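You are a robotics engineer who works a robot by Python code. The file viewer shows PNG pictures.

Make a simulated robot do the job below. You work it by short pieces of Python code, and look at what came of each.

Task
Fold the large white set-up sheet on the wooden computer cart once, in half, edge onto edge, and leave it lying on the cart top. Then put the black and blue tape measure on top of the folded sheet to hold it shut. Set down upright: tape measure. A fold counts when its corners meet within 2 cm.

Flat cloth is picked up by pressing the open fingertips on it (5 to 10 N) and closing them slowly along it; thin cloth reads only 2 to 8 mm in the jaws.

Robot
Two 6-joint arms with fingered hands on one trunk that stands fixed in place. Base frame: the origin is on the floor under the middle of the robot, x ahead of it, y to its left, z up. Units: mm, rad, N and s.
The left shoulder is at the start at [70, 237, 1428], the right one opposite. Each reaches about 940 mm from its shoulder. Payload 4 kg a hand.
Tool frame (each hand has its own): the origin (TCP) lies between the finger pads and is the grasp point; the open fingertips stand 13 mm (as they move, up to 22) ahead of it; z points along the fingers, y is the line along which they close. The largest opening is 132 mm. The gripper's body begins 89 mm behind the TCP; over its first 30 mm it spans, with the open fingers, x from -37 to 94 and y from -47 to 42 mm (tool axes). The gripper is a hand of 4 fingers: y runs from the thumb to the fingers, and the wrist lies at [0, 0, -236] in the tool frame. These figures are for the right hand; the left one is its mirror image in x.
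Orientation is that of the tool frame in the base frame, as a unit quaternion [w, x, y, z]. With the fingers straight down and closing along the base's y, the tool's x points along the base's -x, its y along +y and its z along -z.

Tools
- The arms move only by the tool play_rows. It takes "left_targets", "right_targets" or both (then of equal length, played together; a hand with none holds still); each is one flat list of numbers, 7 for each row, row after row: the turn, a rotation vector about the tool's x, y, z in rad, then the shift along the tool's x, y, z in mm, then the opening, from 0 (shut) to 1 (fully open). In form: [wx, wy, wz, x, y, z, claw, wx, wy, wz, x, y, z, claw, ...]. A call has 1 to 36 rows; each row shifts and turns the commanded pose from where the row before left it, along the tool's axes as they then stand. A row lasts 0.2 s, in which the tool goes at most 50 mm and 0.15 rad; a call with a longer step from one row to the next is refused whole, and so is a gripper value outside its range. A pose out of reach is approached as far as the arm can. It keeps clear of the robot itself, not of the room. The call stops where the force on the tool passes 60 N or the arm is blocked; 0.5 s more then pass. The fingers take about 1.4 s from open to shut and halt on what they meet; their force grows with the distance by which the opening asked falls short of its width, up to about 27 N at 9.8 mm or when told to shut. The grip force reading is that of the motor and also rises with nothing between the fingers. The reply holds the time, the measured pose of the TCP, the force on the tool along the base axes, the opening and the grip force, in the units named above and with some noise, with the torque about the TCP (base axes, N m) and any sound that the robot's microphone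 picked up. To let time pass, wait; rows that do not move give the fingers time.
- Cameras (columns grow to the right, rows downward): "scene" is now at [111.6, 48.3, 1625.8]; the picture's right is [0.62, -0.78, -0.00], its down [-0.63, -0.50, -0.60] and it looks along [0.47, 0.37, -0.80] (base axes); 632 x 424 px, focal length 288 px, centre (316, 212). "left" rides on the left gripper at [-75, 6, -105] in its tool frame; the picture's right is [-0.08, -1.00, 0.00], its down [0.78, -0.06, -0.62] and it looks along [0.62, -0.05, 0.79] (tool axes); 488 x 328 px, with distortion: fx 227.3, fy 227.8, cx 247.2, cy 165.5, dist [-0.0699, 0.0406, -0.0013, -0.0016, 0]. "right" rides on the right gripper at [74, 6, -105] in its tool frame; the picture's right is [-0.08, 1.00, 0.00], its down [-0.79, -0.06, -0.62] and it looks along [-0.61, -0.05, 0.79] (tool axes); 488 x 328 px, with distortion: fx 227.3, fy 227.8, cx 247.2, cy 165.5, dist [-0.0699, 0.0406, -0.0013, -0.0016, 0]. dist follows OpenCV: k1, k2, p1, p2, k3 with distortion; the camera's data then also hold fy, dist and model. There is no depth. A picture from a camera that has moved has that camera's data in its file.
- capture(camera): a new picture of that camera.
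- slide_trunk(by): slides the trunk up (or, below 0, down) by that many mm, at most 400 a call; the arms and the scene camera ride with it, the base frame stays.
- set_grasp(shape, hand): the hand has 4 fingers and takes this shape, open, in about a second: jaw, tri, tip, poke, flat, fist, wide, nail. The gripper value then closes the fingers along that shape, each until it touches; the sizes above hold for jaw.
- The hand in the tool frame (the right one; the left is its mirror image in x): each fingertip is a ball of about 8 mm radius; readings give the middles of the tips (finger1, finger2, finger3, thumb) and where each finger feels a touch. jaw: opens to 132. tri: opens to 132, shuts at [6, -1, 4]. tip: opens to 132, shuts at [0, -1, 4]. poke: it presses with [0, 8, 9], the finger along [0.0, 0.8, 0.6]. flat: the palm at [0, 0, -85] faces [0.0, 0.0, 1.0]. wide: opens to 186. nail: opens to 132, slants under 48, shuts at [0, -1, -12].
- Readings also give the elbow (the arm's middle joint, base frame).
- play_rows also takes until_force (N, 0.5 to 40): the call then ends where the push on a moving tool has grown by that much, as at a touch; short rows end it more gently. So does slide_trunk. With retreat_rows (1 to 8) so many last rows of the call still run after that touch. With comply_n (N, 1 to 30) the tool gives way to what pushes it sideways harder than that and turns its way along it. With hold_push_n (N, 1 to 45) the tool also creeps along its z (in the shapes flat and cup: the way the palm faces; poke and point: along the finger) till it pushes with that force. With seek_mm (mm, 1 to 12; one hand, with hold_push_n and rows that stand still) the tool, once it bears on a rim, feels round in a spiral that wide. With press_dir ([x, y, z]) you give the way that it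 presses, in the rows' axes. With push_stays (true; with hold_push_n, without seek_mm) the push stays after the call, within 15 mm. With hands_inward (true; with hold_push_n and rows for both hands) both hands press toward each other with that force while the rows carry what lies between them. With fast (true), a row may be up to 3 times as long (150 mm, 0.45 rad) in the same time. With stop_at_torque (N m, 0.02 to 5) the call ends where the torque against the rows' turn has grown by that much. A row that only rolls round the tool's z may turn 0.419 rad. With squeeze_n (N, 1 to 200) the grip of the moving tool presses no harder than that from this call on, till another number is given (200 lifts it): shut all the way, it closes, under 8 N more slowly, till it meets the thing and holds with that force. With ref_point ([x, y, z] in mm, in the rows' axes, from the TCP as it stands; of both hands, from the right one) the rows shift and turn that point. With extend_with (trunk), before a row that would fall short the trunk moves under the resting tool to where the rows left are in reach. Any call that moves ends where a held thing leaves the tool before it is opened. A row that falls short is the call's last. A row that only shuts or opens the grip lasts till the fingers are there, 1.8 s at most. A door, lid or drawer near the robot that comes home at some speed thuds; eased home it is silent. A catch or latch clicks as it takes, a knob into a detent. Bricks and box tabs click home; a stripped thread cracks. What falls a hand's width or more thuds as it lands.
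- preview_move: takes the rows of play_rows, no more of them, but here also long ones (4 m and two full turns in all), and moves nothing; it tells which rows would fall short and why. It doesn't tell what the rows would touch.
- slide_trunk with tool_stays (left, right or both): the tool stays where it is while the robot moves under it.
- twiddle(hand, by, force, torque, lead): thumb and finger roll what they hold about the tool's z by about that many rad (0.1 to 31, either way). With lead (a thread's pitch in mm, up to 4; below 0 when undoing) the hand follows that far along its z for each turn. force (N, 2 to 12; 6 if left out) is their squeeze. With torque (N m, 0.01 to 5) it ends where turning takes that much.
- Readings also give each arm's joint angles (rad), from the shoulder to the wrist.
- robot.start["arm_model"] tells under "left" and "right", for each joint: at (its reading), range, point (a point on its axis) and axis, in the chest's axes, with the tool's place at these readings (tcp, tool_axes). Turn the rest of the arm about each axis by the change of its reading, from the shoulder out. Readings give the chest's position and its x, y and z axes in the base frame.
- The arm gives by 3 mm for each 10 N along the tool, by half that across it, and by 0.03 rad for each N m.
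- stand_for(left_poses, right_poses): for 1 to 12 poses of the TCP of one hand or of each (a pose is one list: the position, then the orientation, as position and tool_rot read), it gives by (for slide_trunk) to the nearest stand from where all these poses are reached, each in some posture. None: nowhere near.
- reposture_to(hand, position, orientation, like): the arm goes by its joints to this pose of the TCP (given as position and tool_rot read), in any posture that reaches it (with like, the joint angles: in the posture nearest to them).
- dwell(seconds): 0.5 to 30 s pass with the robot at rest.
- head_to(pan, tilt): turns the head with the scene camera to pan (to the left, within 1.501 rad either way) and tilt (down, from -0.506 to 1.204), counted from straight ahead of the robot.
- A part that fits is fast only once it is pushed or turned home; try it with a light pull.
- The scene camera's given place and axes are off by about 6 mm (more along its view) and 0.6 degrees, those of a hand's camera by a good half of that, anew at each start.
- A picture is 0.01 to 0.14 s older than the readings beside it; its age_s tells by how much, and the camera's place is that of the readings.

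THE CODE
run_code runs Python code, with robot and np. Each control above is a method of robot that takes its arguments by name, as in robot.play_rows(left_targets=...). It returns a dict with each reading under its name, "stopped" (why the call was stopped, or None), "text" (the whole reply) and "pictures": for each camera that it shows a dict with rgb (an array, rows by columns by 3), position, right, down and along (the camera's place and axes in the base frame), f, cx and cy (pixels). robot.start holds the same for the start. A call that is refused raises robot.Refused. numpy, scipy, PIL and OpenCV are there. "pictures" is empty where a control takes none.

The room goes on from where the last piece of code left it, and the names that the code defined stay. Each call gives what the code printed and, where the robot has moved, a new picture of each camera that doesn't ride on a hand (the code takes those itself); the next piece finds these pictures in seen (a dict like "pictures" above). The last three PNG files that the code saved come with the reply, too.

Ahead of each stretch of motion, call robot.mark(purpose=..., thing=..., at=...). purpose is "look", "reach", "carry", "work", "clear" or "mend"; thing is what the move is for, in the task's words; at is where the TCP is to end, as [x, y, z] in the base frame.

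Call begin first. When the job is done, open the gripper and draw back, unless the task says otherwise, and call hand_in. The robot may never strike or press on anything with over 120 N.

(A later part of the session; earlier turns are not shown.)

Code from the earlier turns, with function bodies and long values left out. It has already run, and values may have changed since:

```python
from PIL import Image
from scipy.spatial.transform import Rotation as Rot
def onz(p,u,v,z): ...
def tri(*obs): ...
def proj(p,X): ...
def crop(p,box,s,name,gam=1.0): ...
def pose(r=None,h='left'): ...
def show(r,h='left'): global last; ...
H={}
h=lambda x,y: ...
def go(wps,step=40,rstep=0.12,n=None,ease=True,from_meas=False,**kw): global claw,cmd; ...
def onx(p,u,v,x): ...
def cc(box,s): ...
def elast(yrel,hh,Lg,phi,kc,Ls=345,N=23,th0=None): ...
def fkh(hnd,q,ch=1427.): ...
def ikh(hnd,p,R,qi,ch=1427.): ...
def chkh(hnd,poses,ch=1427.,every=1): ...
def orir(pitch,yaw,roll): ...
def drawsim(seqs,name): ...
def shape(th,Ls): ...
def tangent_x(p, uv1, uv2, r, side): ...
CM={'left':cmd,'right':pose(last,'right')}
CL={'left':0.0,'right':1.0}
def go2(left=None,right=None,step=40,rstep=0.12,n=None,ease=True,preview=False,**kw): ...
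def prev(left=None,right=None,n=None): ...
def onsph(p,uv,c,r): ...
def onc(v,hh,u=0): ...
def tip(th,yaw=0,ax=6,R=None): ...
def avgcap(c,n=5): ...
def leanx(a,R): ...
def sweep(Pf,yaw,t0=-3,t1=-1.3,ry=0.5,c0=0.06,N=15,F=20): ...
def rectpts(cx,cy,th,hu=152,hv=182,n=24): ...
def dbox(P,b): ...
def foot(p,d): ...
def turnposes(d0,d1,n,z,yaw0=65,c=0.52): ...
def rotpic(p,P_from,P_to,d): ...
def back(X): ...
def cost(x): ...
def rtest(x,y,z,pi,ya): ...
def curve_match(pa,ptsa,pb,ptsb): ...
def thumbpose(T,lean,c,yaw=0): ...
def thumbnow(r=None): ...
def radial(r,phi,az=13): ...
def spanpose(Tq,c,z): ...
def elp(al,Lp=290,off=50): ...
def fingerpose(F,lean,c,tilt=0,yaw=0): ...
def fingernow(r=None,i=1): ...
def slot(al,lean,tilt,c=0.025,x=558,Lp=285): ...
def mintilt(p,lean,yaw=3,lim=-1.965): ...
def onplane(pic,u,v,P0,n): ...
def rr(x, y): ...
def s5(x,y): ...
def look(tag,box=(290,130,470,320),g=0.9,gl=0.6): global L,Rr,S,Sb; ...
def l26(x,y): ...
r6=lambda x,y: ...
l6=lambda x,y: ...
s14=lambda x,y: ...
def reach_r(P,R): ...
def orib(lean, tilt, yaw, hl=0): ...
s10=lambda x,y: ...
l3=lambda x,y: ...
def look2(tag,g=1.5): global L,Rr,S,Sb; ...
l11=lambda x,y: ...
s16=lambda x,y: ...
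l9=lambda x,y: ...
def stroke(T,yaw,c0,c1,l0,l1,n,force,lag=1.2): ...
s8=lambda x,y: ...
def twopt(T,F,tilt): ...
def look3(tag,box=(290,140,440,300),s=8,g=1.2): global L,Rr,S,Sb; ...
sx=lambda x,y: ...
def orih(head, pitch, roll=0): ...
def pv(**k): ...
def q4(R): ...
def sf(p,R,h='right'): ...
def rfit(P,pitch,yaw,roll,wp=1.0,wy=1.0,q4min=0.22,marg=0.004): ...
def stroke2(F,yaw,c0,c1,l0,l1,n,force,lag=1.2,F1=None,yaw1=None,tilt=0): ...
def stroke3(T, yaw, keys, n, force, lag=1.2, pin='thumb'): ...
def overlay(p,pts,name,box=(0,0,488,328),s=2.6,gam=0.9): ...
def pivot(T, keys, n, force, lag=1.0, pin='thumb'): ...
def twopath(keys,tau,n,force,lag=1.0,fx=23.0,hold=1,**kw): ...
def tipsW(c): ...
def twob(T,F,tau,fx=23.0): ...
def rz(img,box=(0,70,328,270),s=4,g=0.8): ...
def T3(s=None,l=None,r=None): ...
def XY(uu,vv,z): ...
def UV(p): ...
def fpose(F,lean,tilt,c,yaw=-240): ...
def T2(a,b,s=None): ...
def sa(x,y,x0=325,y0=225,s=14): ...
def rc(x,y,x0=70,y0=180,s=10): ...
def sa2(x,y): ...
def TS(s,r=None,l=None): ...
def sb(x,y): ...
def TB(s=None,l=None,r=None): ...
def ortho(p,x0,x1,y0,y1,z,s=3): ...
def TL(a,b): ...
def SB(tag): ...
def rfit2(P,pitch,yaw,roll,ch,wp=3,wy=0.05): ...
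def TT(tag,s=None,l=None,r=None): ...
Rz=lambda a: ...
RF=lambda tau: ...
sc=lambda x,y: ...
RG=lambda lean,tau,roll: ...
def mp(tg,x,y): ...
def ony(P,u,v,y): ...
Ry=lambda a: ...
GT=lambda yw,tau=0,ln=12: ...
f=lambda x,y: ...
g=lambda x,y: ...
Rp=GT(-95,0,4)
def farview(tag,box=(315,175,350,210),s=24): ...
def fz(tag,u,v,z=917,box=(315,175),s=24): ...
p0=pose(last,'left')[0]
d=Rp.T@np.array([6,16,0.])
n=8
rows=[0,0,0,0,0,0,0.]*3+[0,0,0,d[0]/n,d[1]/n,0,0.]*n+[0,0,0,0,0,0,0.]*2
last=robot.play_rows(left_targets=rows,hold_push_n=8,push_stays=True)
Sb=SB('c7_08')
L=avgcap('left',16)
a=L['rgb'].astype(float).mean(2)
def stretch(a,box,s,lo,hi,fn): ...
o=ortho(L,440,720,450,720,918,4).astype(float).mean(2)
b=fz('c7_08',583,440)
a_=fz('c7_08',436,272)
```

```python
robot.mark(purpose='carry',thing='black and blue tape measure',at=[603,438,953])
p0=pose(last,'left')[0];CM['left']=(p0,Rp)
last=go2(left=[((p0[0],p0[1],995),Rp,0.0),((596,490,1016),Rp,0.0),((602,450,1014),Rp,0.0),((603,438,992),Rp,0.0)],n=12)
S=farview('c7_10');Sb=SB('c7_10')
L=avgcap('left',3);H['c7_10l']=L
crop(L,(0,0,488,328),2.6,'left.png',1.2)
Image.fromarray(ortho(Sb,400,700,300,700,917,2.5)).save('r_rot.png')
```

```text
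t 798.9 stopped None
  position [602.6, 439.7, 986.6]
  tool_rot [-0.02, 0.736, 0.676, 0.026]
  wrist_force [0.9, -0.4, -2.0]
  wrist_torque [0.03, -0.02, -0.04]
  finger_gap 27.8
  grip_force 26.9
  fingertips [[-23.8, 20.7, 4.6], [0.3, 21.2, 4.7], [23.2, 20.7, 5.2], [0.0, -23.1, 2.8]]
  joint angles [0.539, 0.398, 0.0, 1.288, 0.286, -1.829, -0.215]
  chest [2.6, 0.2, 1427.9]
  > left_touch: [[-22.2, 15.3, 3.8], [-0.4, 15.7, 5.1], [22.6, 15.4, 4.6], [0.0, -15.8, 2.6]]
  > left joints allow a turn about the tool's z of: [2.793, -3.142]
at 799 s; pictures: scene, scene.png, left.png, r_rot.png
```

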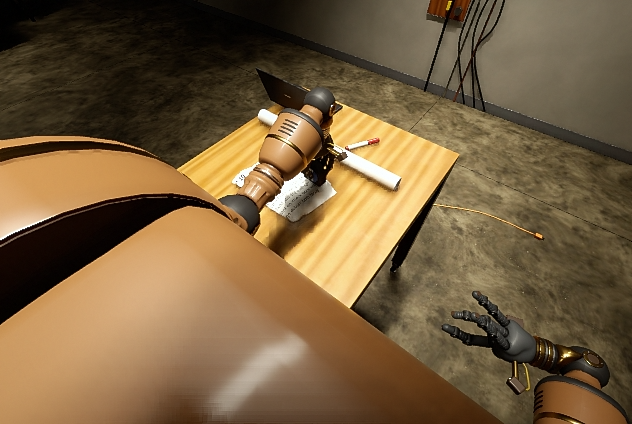

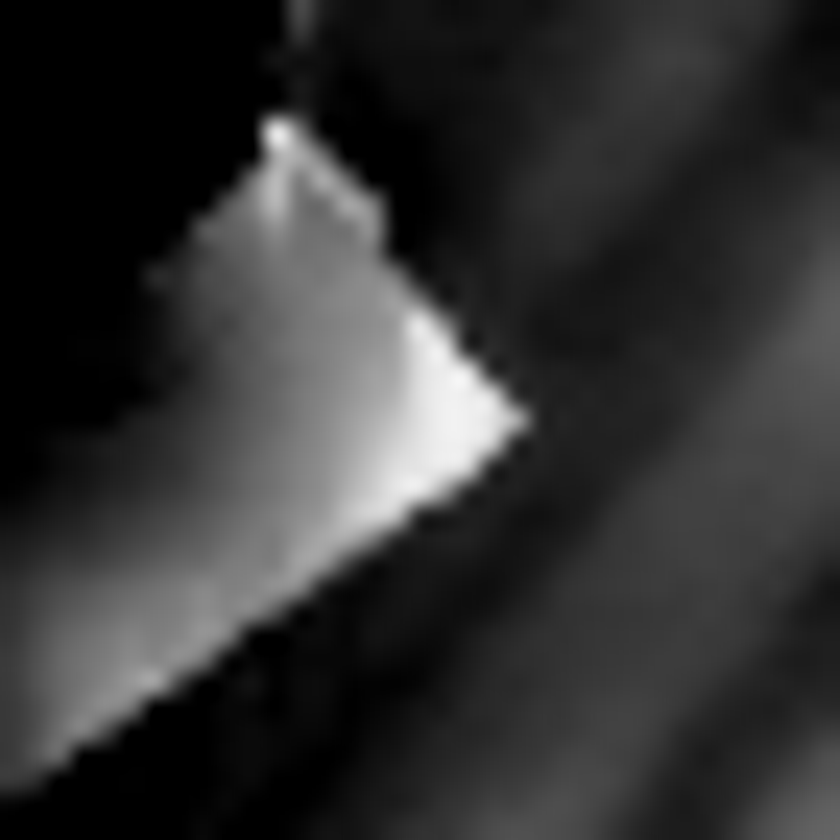

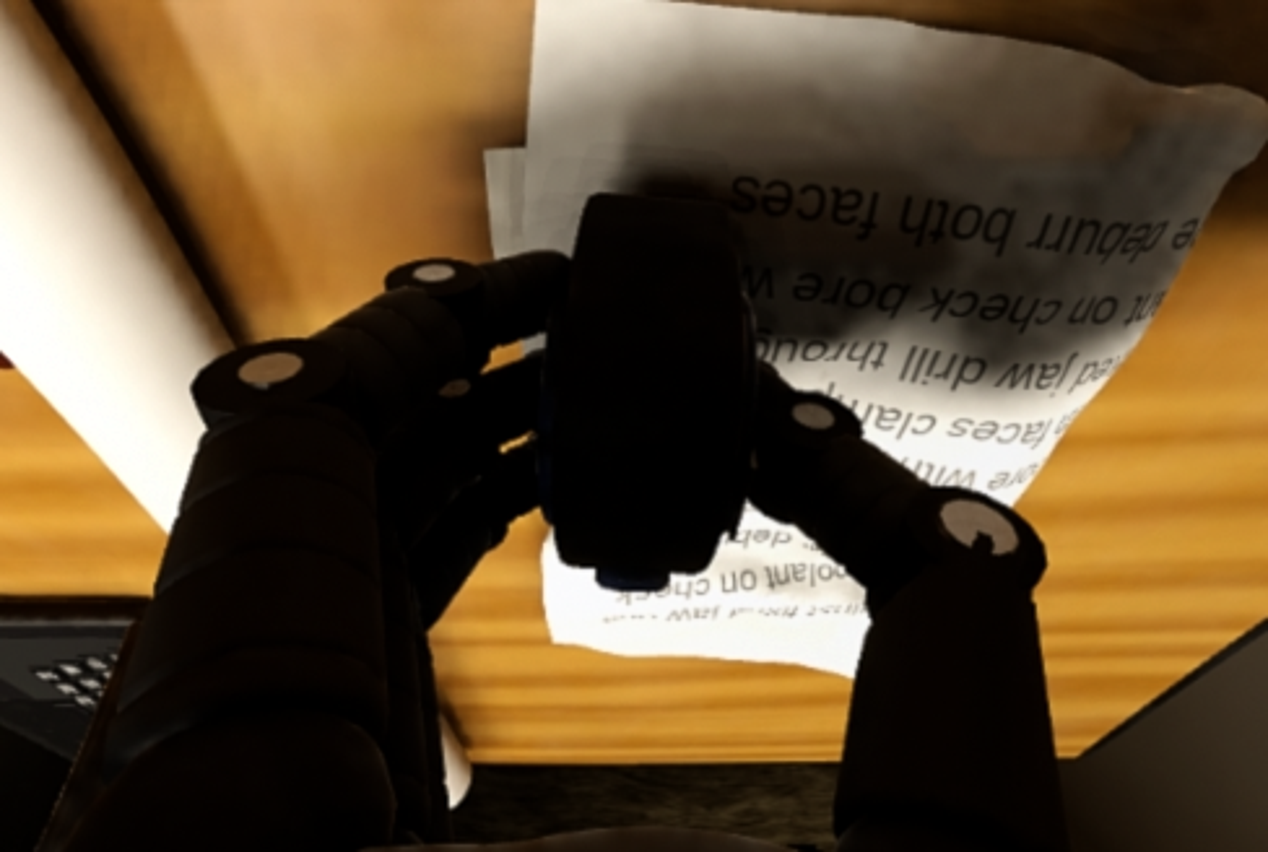

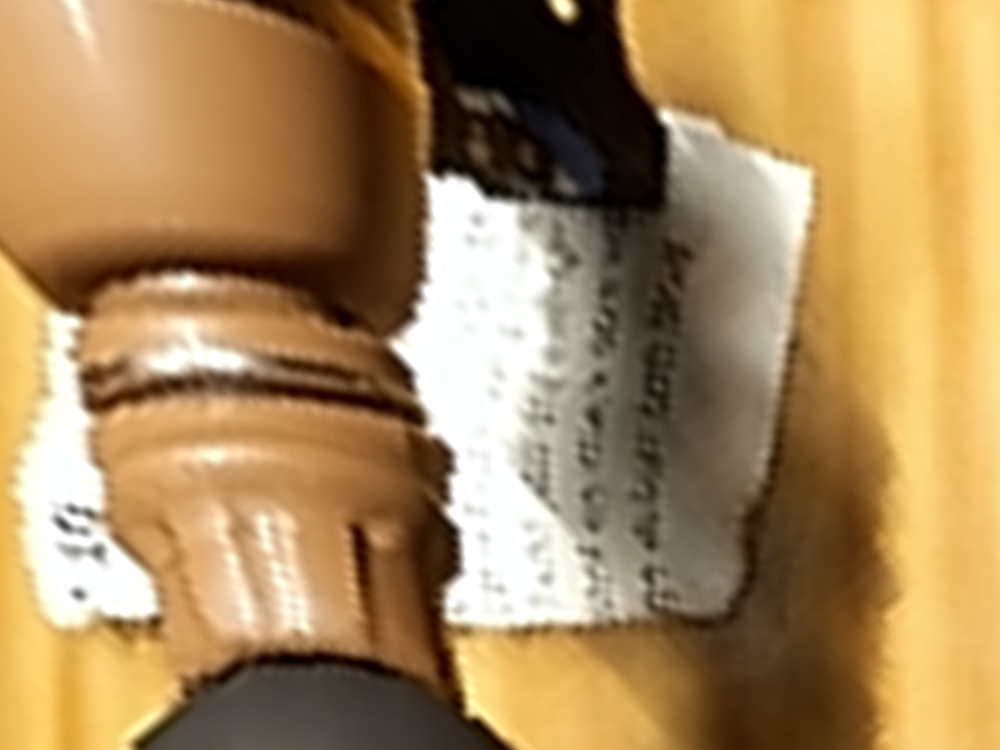

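```python
def lz(u,v,z=917,Lx=None): return onz(Lx or L,u/2.6-.5,v/2.6-.5,z)
print('Afar',lz(485,150),'Bedge',lz(527,148,922),lz(538,0,918),'Aedge',lz(494,255,920))
print(fz('c7_10',535,420),fz('c7_10',385,205))
```

```text
Afar [647.4 407.2 917. ] Bedge [634.77 405.4  922.  ] [628.48 373.36 918.  ] Aedge [649.3  436.55 920.  ]
[632.86 374.6  917.  ] [651.99 414.17 917.  ]
at 799 s; pictures: none, as the robot has not moved
```

```python
last=go2(left=[((603,440,950),Rp,0.0)],n=10,ease=False,until_force=4)
CM['left']=(pose(last,'left')[0],Rp)
S=farview('c7_11');Sb=SB('c7_11')
L=avgcap('left',3);H['c7_11l']=L
crop(L,(0,0,488,328),2.6,'left.png',1.0)
Image.fromarray(ortho(Sb,400,700,300,700,917,2.5)).save('r_rot.png')
```

```text
t 801.5 stopped stopped in row 10 (left hand): the force on the tool changed by as much as was asked; the commanded pose now lies on the row's line, as far along as the tool got
  position [602.0, 440.9, 950.8]
  tool_rot [-0.02, 0.736, 0.676, 0.026]
  wrist_force [-0.2, -0.5, -1.0]
  wrist_torque [-0.05, -0.02, 0.02]
  finger_gap 27.9
  grip_force 26.3
  fingertips [[-23.8, 20.7, 4.6], [0.3, 21.2, 4.7], [23.2, 20.7, 5.2], [0.0, -23.1, 2.8]]
  joint angles [0.525, 0.377, 0.0, 1.204, 0.265, -1.735, -0.232]
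  chest [0.9, 0.9, 1427.0]
  > left_touch: [[-23.1, 14.6, 4.2], [-0.1, 14.8, 4.8], [22.4, 14.6, 4.6], [-0.2, -17.3, 3.1]]
  > left joints allow a turn about the tool's z of: [2.618, -3.142]
  > stopped in row 10 (left hand): the force on the tool changed by as much as was asked; the commanded pose now lies on the row's line, as far along as the tool got
at 802 s; pictures: scene, scene.png, left.png, r_rot.png
```

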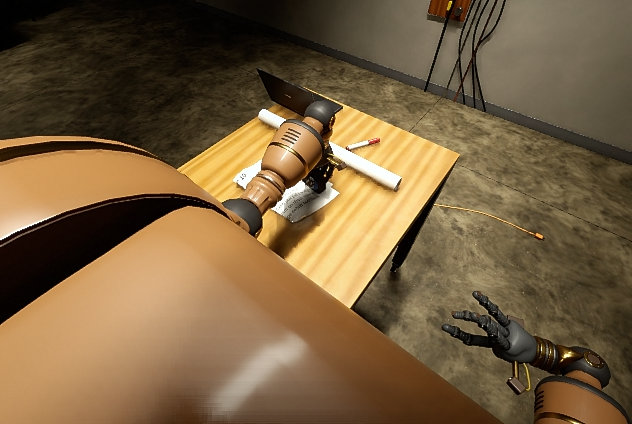

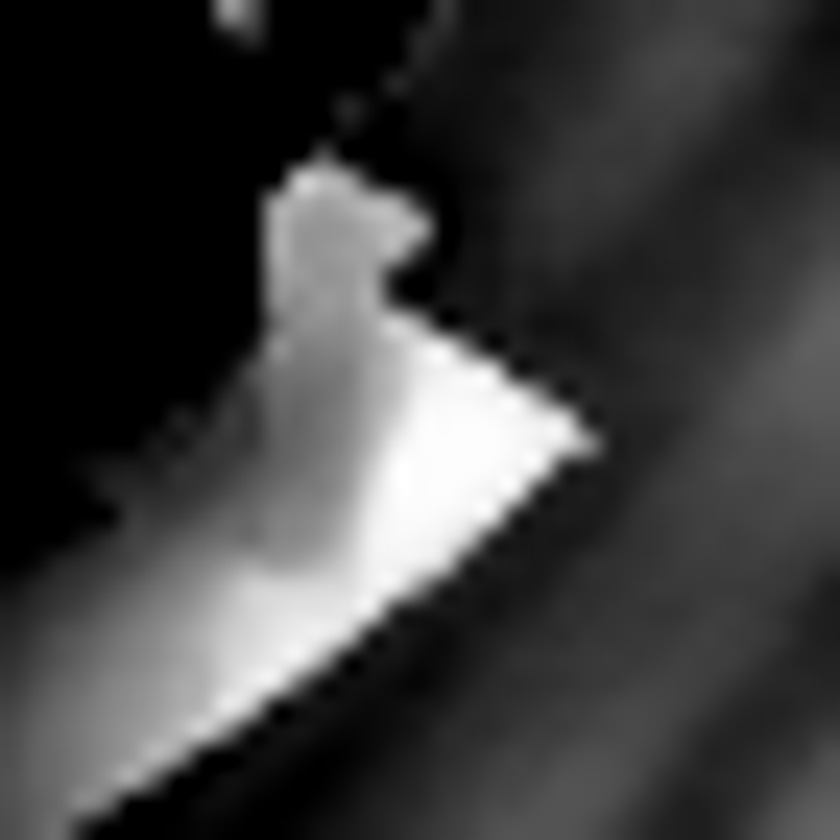

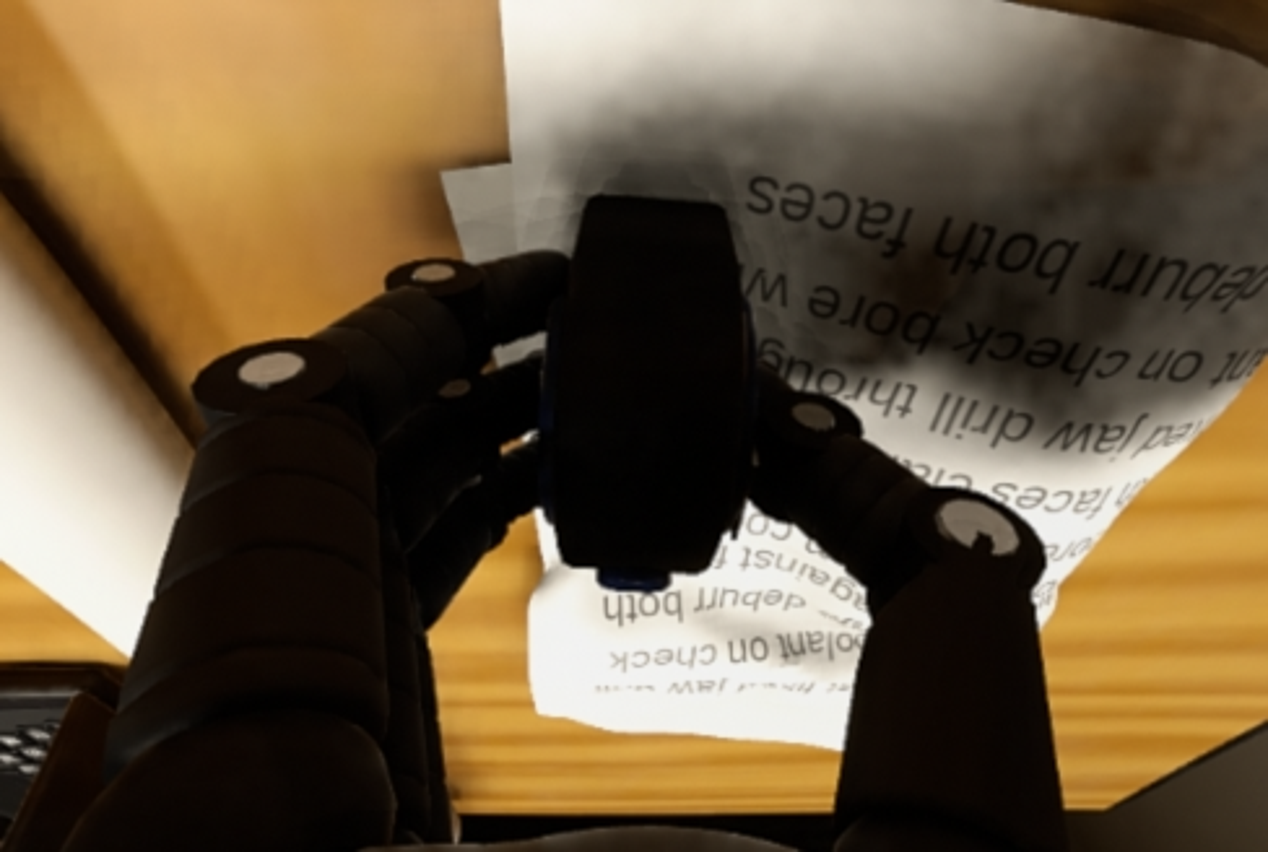

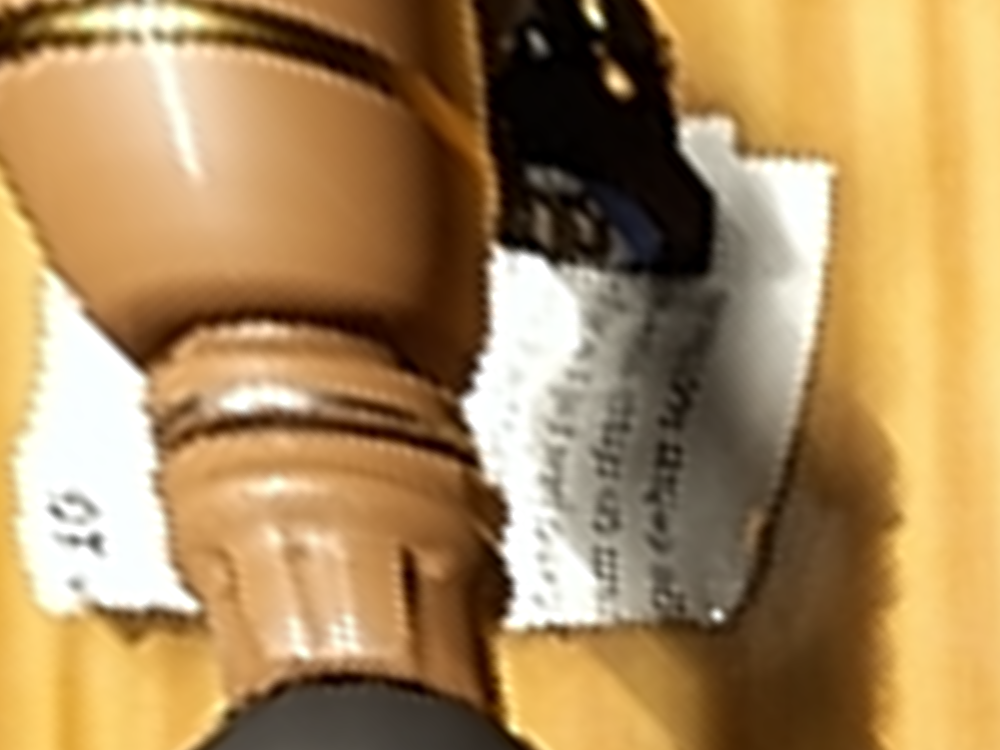

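```python
print('Afar',lz(441,171),'Bedge',lz(511,162,918),lz(499,0,918),'Aedge',lz(465,256,917),lz(497,363,917),lz(533,510,917))
print(fz('c7_11',603,440),fz('c7_11',440,220))
robot.mark(purpose='clear',thing='black and blue tape measure',at=[603,440,1020])
p0=pose(last,'left')[0];CM['left']=(p0,Rp)
last=robot.play_rows(left_targets=[0,0,0,0,0,0,0.34]);CL['left']=0.34
last=go2(left=[((p0[0],p0[1]-2,1022),Rp,0.40)],n=5)
S=farview('c7_12');Sb=SB('c7_12')
L=avgcap('left',3);H['c7_12l']=L
crop(L,(0,0,488,328),2.6,'left.png',1.0)
Image.fromarray(ortho(Sb,400,700,300,700,917,2.5)).save('r_rot.png')
```

```text
Afar [648.87 401.74 917.  ] Bedge [632.86 399.78 918.  ] [630.63 370.91 918.  ] Aedge [647.63 421.76 917.  ] [645.24 453.23 917.  ] [643.62 514.88 917.  ]
[634.6  366.08 917.  ] [653.35 407.33 917.  ]
t 804.6 stopped None
  position [602.7, 437.1, 1022.3]
  tool_rot [-0.02, 0.737, 0.675, 0.026]
  wrist_force [0.7, 0.2, 0.5]
  wrist_torque [0.04, -0.01, -0.01]
  finger_gap 73.8
  grip_force 0.0
  fingertips [[-22.9, 45.6, 5.0], [0.2, 45.3, 5.6], [21.8, 45.1, 5.3], [-0.3, -46.2, 3.8]]
  joint angles [0.564, 0.412, 0.0, 1.346, 0.302, -1.909, -0.204]
  chest [0.3, 0.1, 1428.1]
  > left joints allow a turn about the tool's z of: [2.793, -3.142]
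at 805 s; pictures: scene, scene.png, left.png, r_rot.png
```

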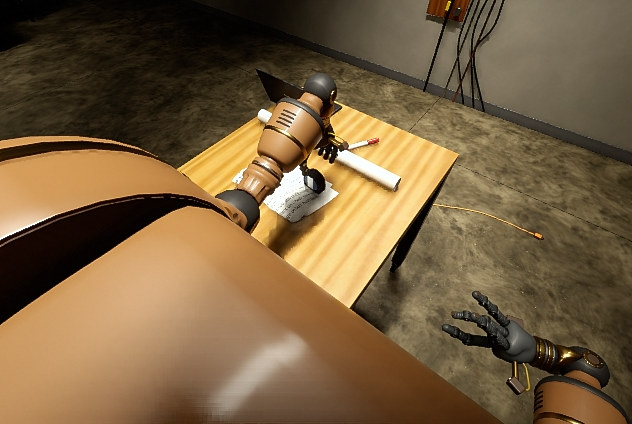

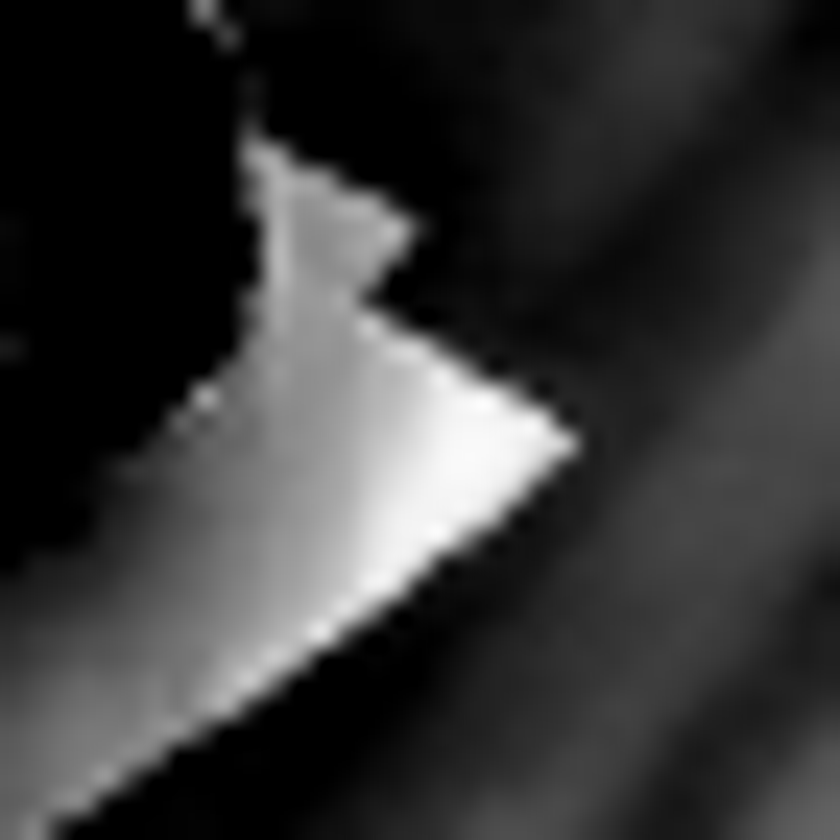

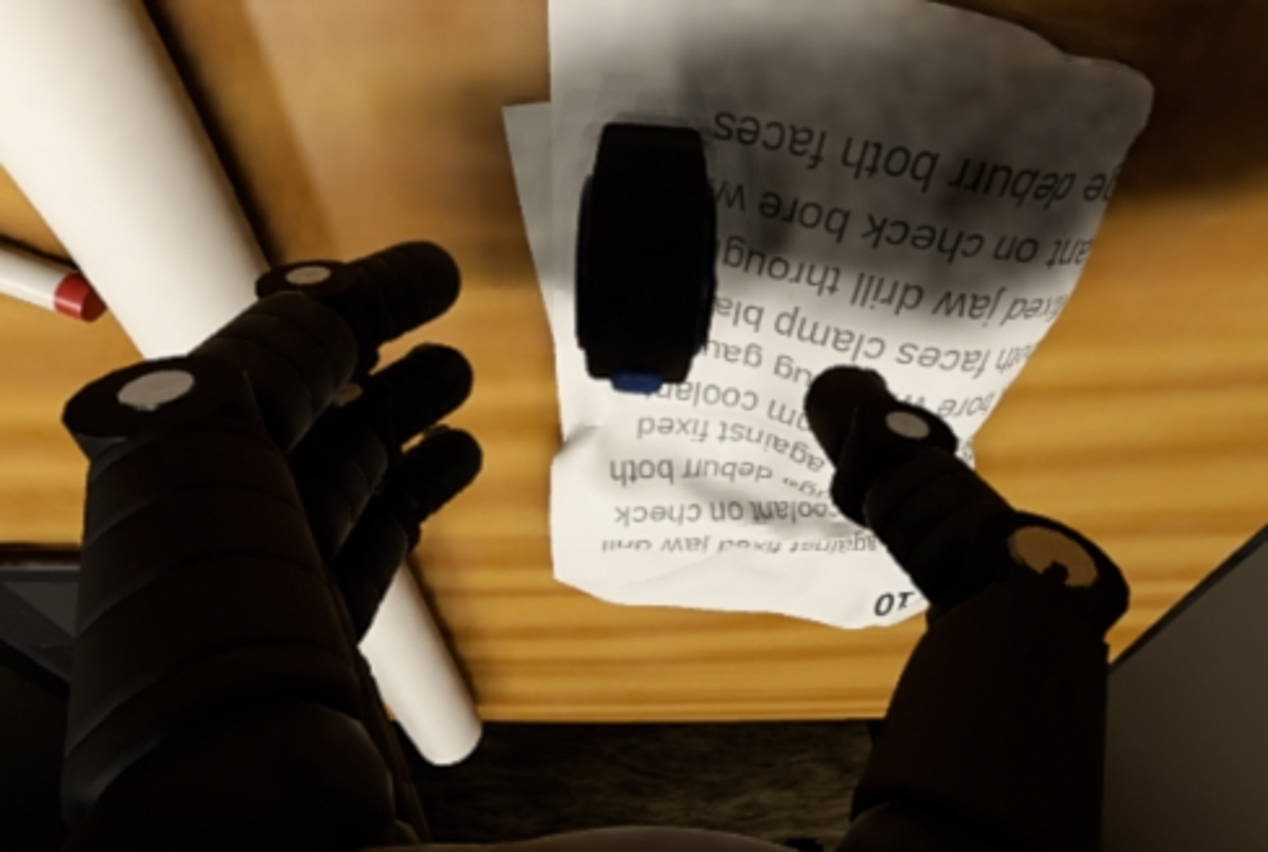

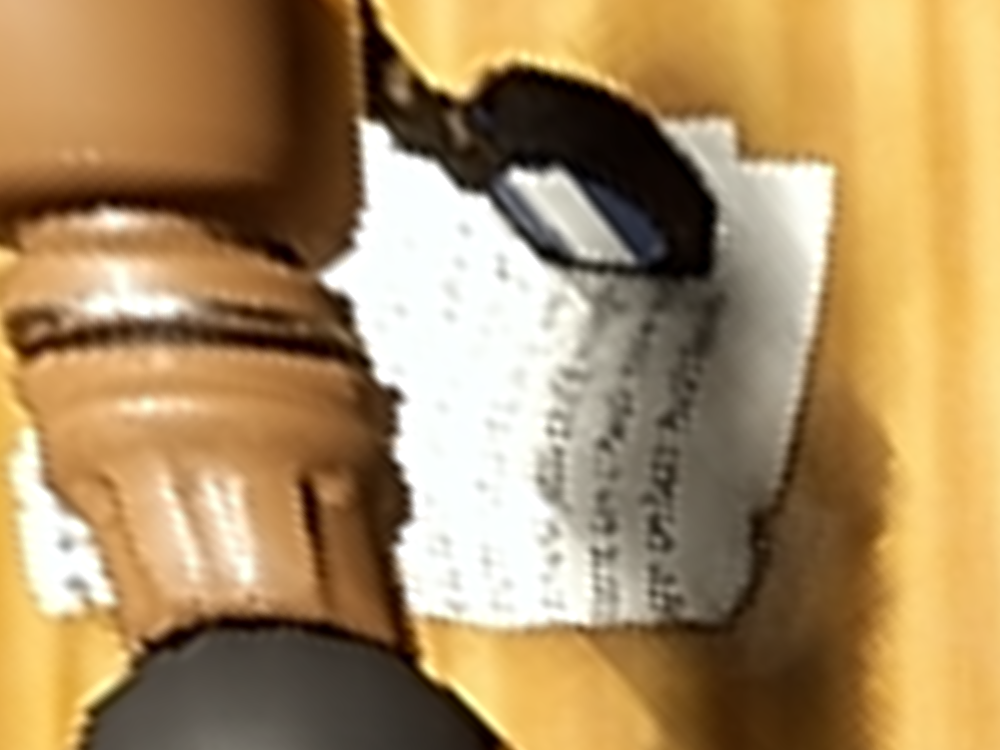

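```python
P=lambda t,u,v:(H[t],u/2.6-.5,v/2.6-.5)
print('Afar',tri(P('c7_11l',441,171),P('c7_12l',502,106)))
print('Afar+scene',tri(P('c7_11l',441,171),P('c7_12l',502,106),(SB('c7_12'),315+422/24-.5,175+222/24-.5)))
print('notch',tri(P('c7_11l',511,162),P('c7_12l',551,101)))
print('hdr',tri(P('c7_11l',537,714),P('c7_12l',554,580)))
q0=np.array(last['left_joint angles'])
for ln in (0,-8,8):
  for p in [(640,452,1020),(640,452,960),(638,455,928),(640,470,928)]:
    q,e=ikh('left',np.array(p,float),GT(6,0,ln),q0);print(ln,p,round(e,1),q.round(2))
print(GT(6,0,8).round(2))
```

```text
Afar (array([648.25, 401.52, 918.32]), [np.float64(0.25476741997610874), np.float64(0.25476741997615776)])
Afar+scene (array([645.37, 400.09, 927.24]), [np.float64(1.5384709662724483), np.float64(0.7559299870103603), np.float64(2.0325557677878945)])
notch (array([633.37, 401.08, 914.53]), [np.float64(0.3620277587938798), np.float64(0.36202775879387544)])
hdr (array([652.97, 622.14, 942.84]), [np.float64(0.10021672989070637), np.float64(0.10021672989085104)])
0 (640, 452, 1020) 0.0 [ 0.72  0.4   0.    1.08  0.31 -1.82  1.48]
0 (640, 452, 960) 0.0 [ 0.7   0.38  0.    0.94  0.29 -1.67  1.46]
0 (638, 455, 928) 0.0 [ 0.7   0.37  0.    0.85  0.28 -1.58  1.44]
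0 (640, 470, 928) 0.0 [ 0.73  0.38  0.    0.79  0.28 -1.56  1.41]
-8 (640, 452, 1020) 0.0 [ 0.6   0.44  0.    1.25  0.39 -1.74  1.54]
-8 (640, 452, 960) 0.0 [ 0.57  0.41  0.    1.14  0.36 -1.6   1.51]
-8 (638, 455, 928) 0.0 [ 0.56  0.4   0.    1.06  0.35 -1.51  1.48]
-8 (640, 470, 928) 0.0 [ 0.58  0.42  0.    1.01  0.36 -1.49  1.46]
8 (640, 452, 1020) 0.0 [ 0.86  0.37  0.    0.84  0.22 -1.86  1.43]
8 (640, 452, 960) 0.0 [ 0.86  0.34  0.    0.66  0.2  -1.69  1.4 ]
8 (638, 455, 928) 0.0 [ 0.9   0.34  0.    0.5   0.18 -1.57  1.38]
8 (640, 470, 928) 0.0 [ 0.98  0.35  0.    0.35  0.17 -1.49  1.34]
[[-0.98 -0.1  -0.14]
 [-0.1   0.99 -0.01]
 [ 0.14  0.   -0.99]]
at 805 s; pictures: none, as the robot has not moved
```

```python
robot.mark(purpose='reach',thing='set-up sheet (thumb on the lower corner, finger on the top layer)',at=[637,455,930])
last=robot.set_grasp(shape='tip',hand='left');WIDE=False;CL['left']=1.0
Rd=GT(6,0,0)
last=go2(left=[((622,444,1026),GT(-45,0,2),0.8),((640,453,1012),Rd,0.6)],rstep=0.125)
L=avgcap('left',5);H['c7_13l']=L
crop(L,(0,0,488,328),2.6,'left.png',1.3)
S=farview('c7_13')
```

```text
t 809.5 stopped None
  position [639.5, 451.9, 1013.8]
  tool_rot [0.0, -0.052, 0.999, -0.001]
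  wrist_force [0.1, 0.5, 0.8]
  wrist_torque [-0.03, 0.0, -0.03]
  finger_gap 79.4
  grip_force 0.1
  fingertips [[-22.9, 97.2, -6.6], [0.2, 47.7, 6.3], [22.7, 96.0, -7.2], [0.0, -48.6, 3.6]]
  joint angles [0.714, 0.405, 0.0, 1.065, 0.312, -1.808, 1.478]
  chest [0.1, -0.6, 1427.1]
  > left joints allow a turn about the tool's z of: [4.363, -1.396]
at 810 s; pictures: scene, left.png, scene.png
```

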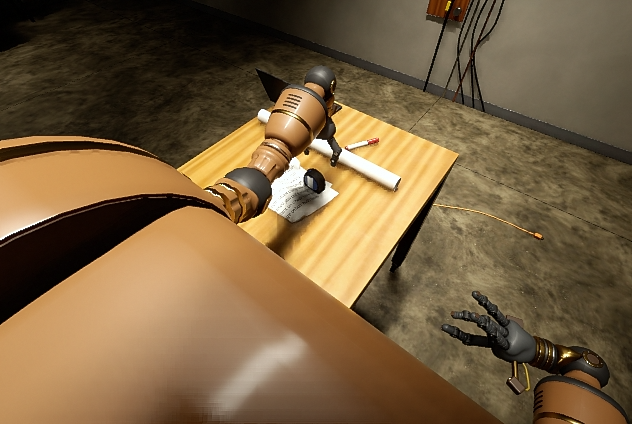

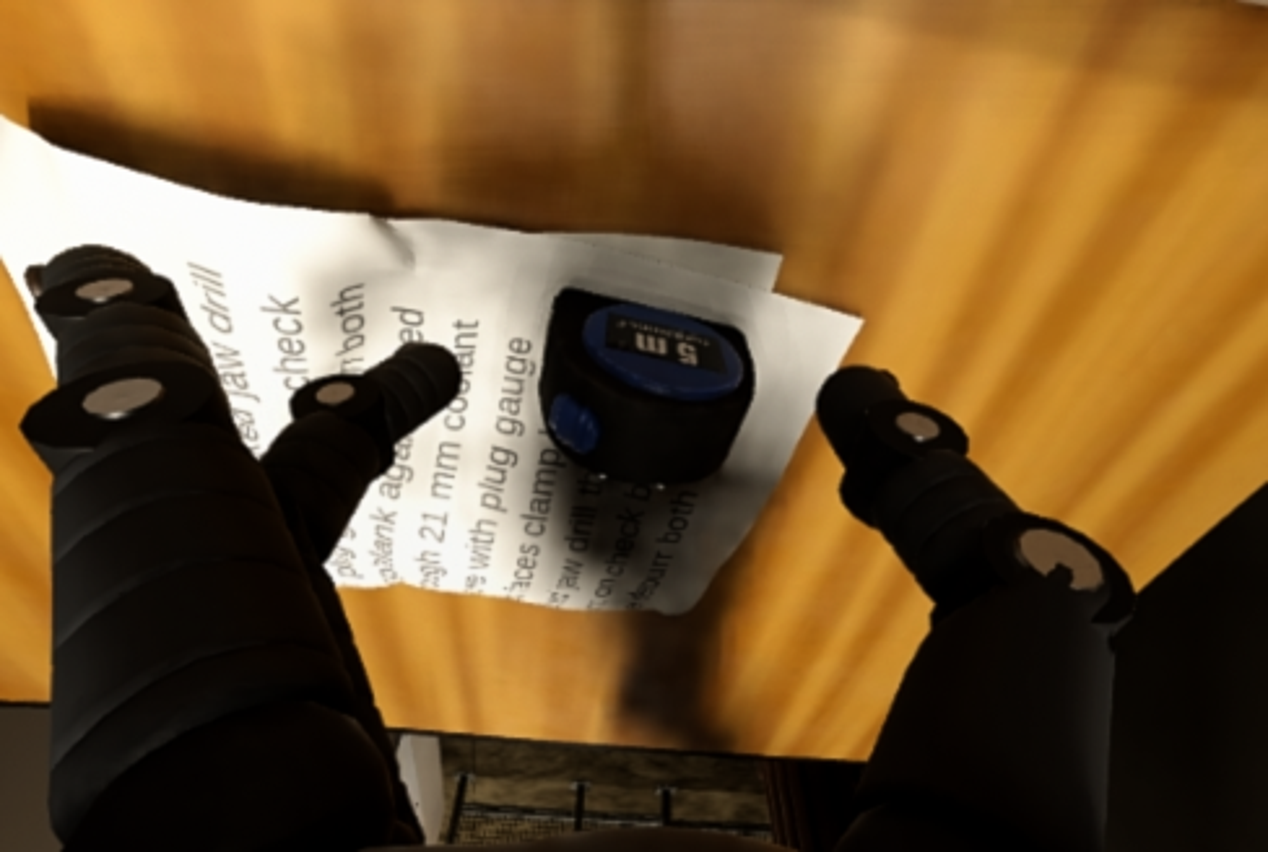

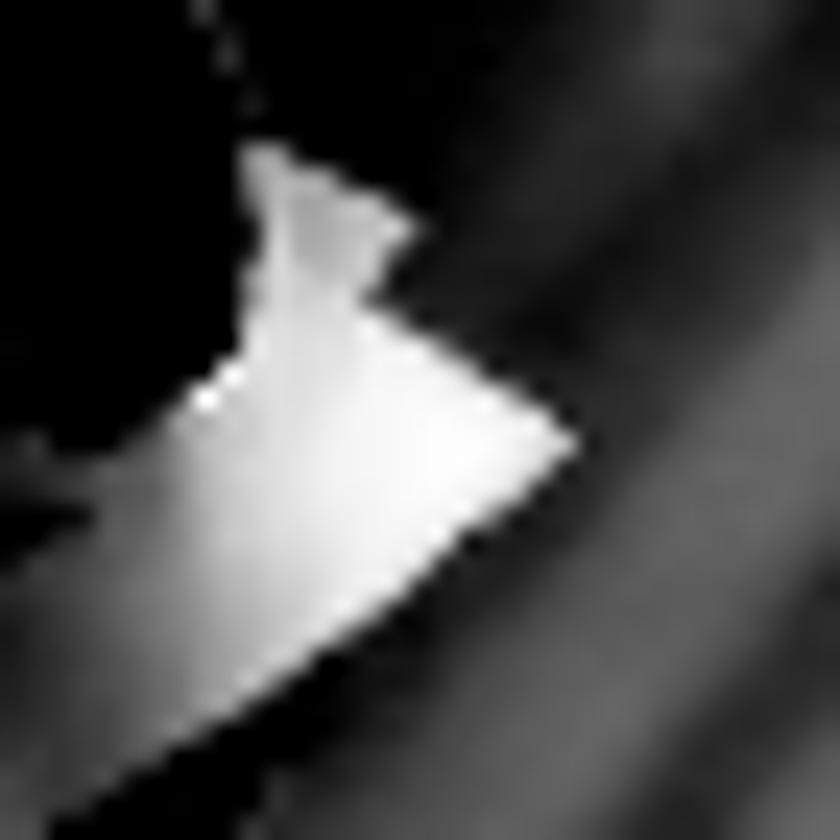

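```python
print('Afar',lz(782,255),tri(P('c7_11l',441,171),P('c7_12l',502,106),P('c7_13l',782,255)))
print('Bfar',lz(864,319),tri(P('c7_13l',864,319),(SB('c7_12'),315+585/24-.5,175+442/24-.5)))
print('notch',lz(773,292),tri(P('c7_11l',511,162),P('c7_12l',551,101),P('c7_13l',773,292)))
for uv in [(680,238),(650,260),(530,233),(440,220),(385,217)]: print(uv,lz(*uv))
print('tape base',lz(565,287),lz(738,326))
print('bump',tri(P('c7_12l',552,460),P('c7_13l',368,213)))
print(proj(L,[(653,622,943),(660,650,920)])*2.6)
crop(L,(0,10,200,130),6,'left.png',1.5)
```

```text
Afar [644.62 402.93 917.  ] (array([647.1 , 402.03, 919.58]), [np.float64(1.418819434826456), np.float64(0.9243074590837941), np.float64(2.333355290055978)])
Bfar [626.59 364.22 917.  ] (array([629.45, 365.18, 921.52]), [np.float64(1.5849152306225887), np.float64(1.5849152306224772)])
notch [630.57 401.76 917.  ] (array([632.15, 400.84, 917.83]), [np.float64(1.244311711472895), np.float64(0.4987304000198174), np.float64(1.7152956550512353)])
(680, 238) [643.86 439.56 917.  ]
(650, 260) [634.2  448.27 917.  ]
(530, 233) [636.36 490.59 917.  ]
(440, 220) [635.58 521.13 917.  ]
(385, 217) [633.43 539.69 917.  ]
tape base [618.67 476.71 917.  ] [614.77 410.61 917.  ]
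bump (array([643.81, 535.16, 941.21]), [np.float64(0.5458017193178257), np.float64(0.545801719317854)])
[[ 23.38 116.54]
 [-42.15  46.5 ]]
at 810 s; pictures: left.png
```

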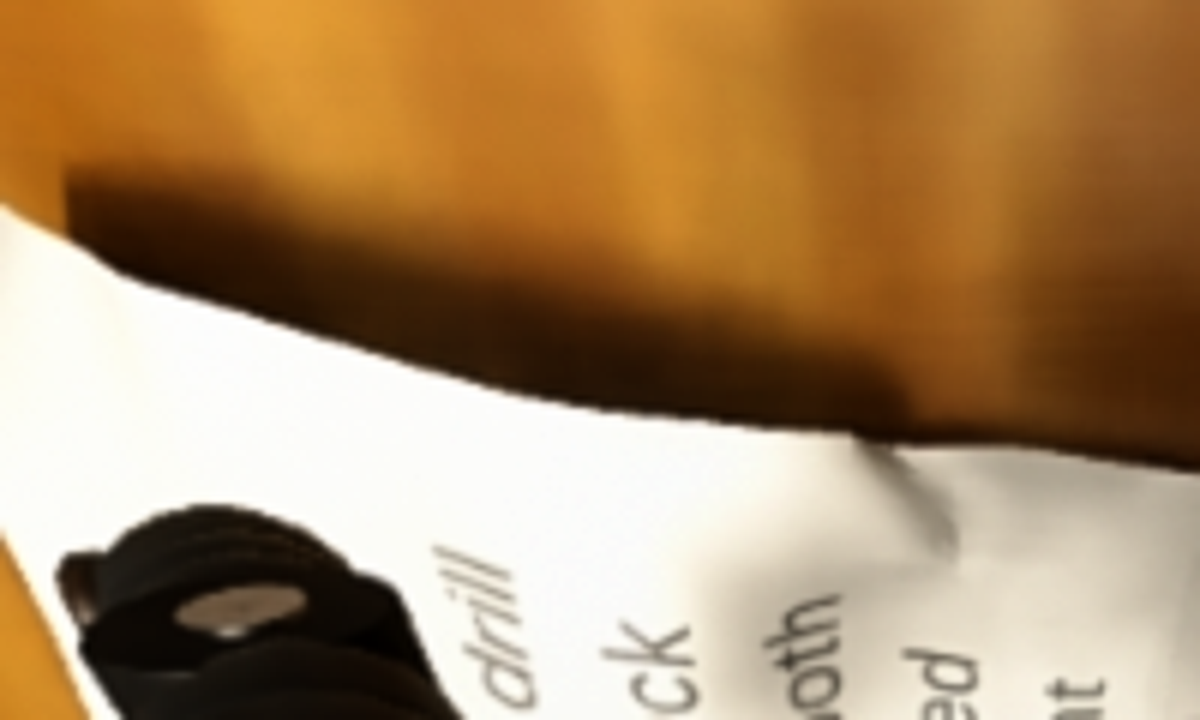

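```python
def tipsT(c): # tip shape, thumb and finger centres in the tool frame
    h=48.15+66*(c-0.6)
    return np.array([0,-h-0.45,3.7]),np.array([0,h-0.45,5.2])
def place(T,F,z,tau=2.0):
    v=np.array(F,float)-np.array(T,float);d=np.linalg.norm(v)
    yaw=np.degrees(np.arctan2(-v[0],v[1]));c=0.6+(d/2-48.15)/66
    R=GT(yaw,tau,0);t,f=tipsT(c)
    p=np.array([T[0],T[1],z])-R@t
    return p,R,c
p,R,c=place((642,409),(630,497),940);print(p,R.round(3),c)
last=go2(left=[(p+[2,0,40],R,c),(p,R,c)],n=8)
def tipsnow():
    pp,RR=pose(last,'left');ft=np.array(last['left_fingertips']);return pp+RR@ft[3],pp+RR@ft[1]
print(tipsnow())
L=avgcap('left',5);H['c7_14l']=L
crop(L,(0,0,488,328),2.6,'left.png',1.1)
t,f=tipsnow();print(proj(L,[t,[t[0],t[1],917],f,[f[0],f[1],917]])*2.6)
```

```text
[635.81 453.45 943.49] [[-0.99 -0.14  0.04]
 [-0.14  0.99  0.  ]
 [-0.04 -0.01 -1.  ]] 0.5432910094295309
t 811.6 stopped None
  position [635.5, 454.5, 943.2]
  tool_rot [0.021, -0.067, 0.998, -0.003]
  wrist_force [-0.7, 0.3, -0.8]
  wrist_torque [0.01, 0.01, -0.02]
  finger_gap 72.2
  grip_force 0.1
  fingertips [[-23.4, 101.4, -12.0], [0.3, 44.0, 5.2], [22.9, 103.4, -12.7], [0.5, -44.5, 3.5]]
  joint angles [0.646, 0.386, 0.0, 0.974, 0.316, -1.616, 1.487]
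  chest [-1.0, 0.9, 1427.1]
  > left joints allow a turn about the tool's z of: [4.363, -1.396]
(array([641.09, 410.32, 940.07]), array([629.55, 498.05, 937.61]))
[[835.   410.01]
 [810.72 360.18]
 [443.42 380.1 ]
 [465.06 337.5 ]]
at 812 s; pictures: scene, left.png
```

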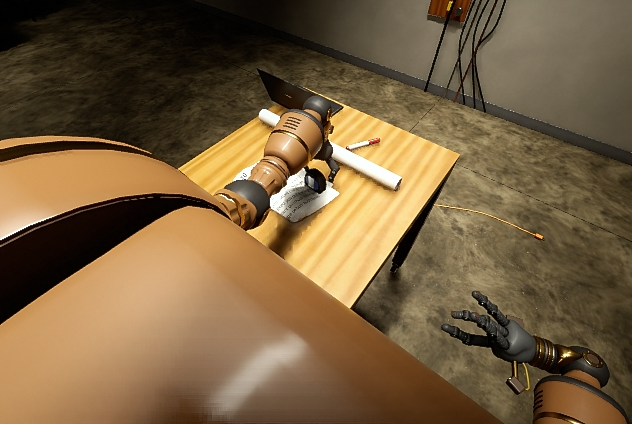

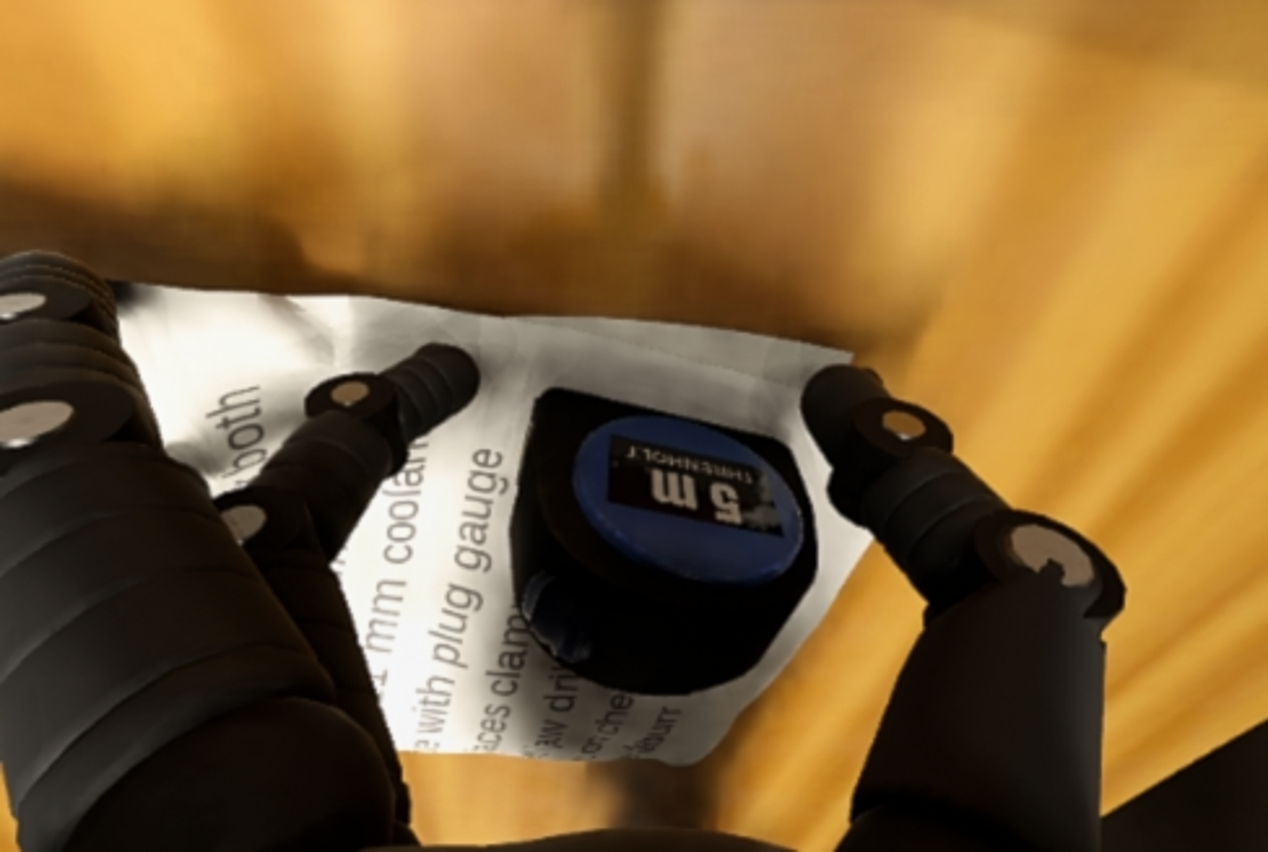

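```python
Rx=lambda a:Rot.from_euler('x',a,degrees=True).as_matrix()
def place(T,F,z,tau=2.0,phi=-2.2):
    v=np.array(F,float)-np.array(T,float);d=np.linalg.norm(v)
    yaw=np.degrees(np.arctan2(-v[0],v[1]));c=0.6+(d/2-48.15)/66
    R=GT(yaw,tau,0)@Rx(phi);t,f=tipsT(c)
    p=np.array([T[0],T[1],z])-R@t
    return p,R,c
p,R,c=place((642.3,408.5),(630.3,496.5),931)
p2,_,_=place((642.3,408.5),(630.3,496.5),919)
last=go2(left=[(p,R,c)],n=3)
last=go2(left=[(p2,R,c)],n=6,ease=False,until_force=4)
CM['left']=(pose(last,'left')[0],R)
print(tipsnow());print([l for l in last['text'].split('\n') if 'touch' in l])
L=avgcap('left',5);H['c7_15l']=L
crop(L,(0,0,488,328),2.6,'left.png',1.1)
S=farview('c7_15')
```

```text
t 812.6 stopped None
  position [637.2, 453.4, 936.1]
  tool_rot [0.018, -0.067, 0.997, 0.017]
  wrist_force [0.3, -0.6, 0.1]
  wrist_torque [-0.02, 0.03, 0.01]
  finger_gap 72.2
  grip_force 0.0
  fingertips [[-23.4, 101.4, -12.0], [0.3, 44.0, 5.2], [22.9, 103.4, -12.7], [0.5, -44.5, 3.5]]
  joint angles [0.639, 0.368, 0.0, 0.976, 0.265, -1.604, 1.499]
  chest [0.4, -0.6, 1426.9]
  > left joints allow a turn about the tool's z of: [4.363, -1.396]
t 814.3 stopped stopped in row 6 (left hand): the force on the tool changed by as much as was asked; the commanded pose now lies on the row's line, as far along as the tool got
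  position [637.7, 452.5, 930.6]
  tool_rot [0.017, -0.067, 0.997, 0.017]
  wrist_force [-1.0, -0.2, 3.4]
  wrist_torque [-0.08, 0.01, -0.06]
  finger_gap 71.9
  grip_force 0.1
  fingertips [[-23.4, 101.4, -12.0], [0.3, 44.0, 5.2], [22.9, 103.4, -12.7], [0.5, -44.5, 3.5]]
  joint angles [0.641, 0.365, 0.0, 0.955, 0.264, -1.585, 1.494]
  chest [0.7, -0.9, 1426.9]
  > left_touch: [-, -, -, [6.1, -50.8, 14.2]]
  > left joints allow a turn about the tool's z of: [4.363, -1.396]
  > stopped in row 6 (left hand): the force on the tool changed by as much as was asked; the commanded pose now lies on the row's line, as far along as the tool got
(array([643.29, 408.49, 925.68]), array([631.66, 496.23, 926.79]))
['left_touch: [-, -, -, [6.1, -50.8, 14.2]]']
at 814 s; pictures: scene, left.png, scene.png
```

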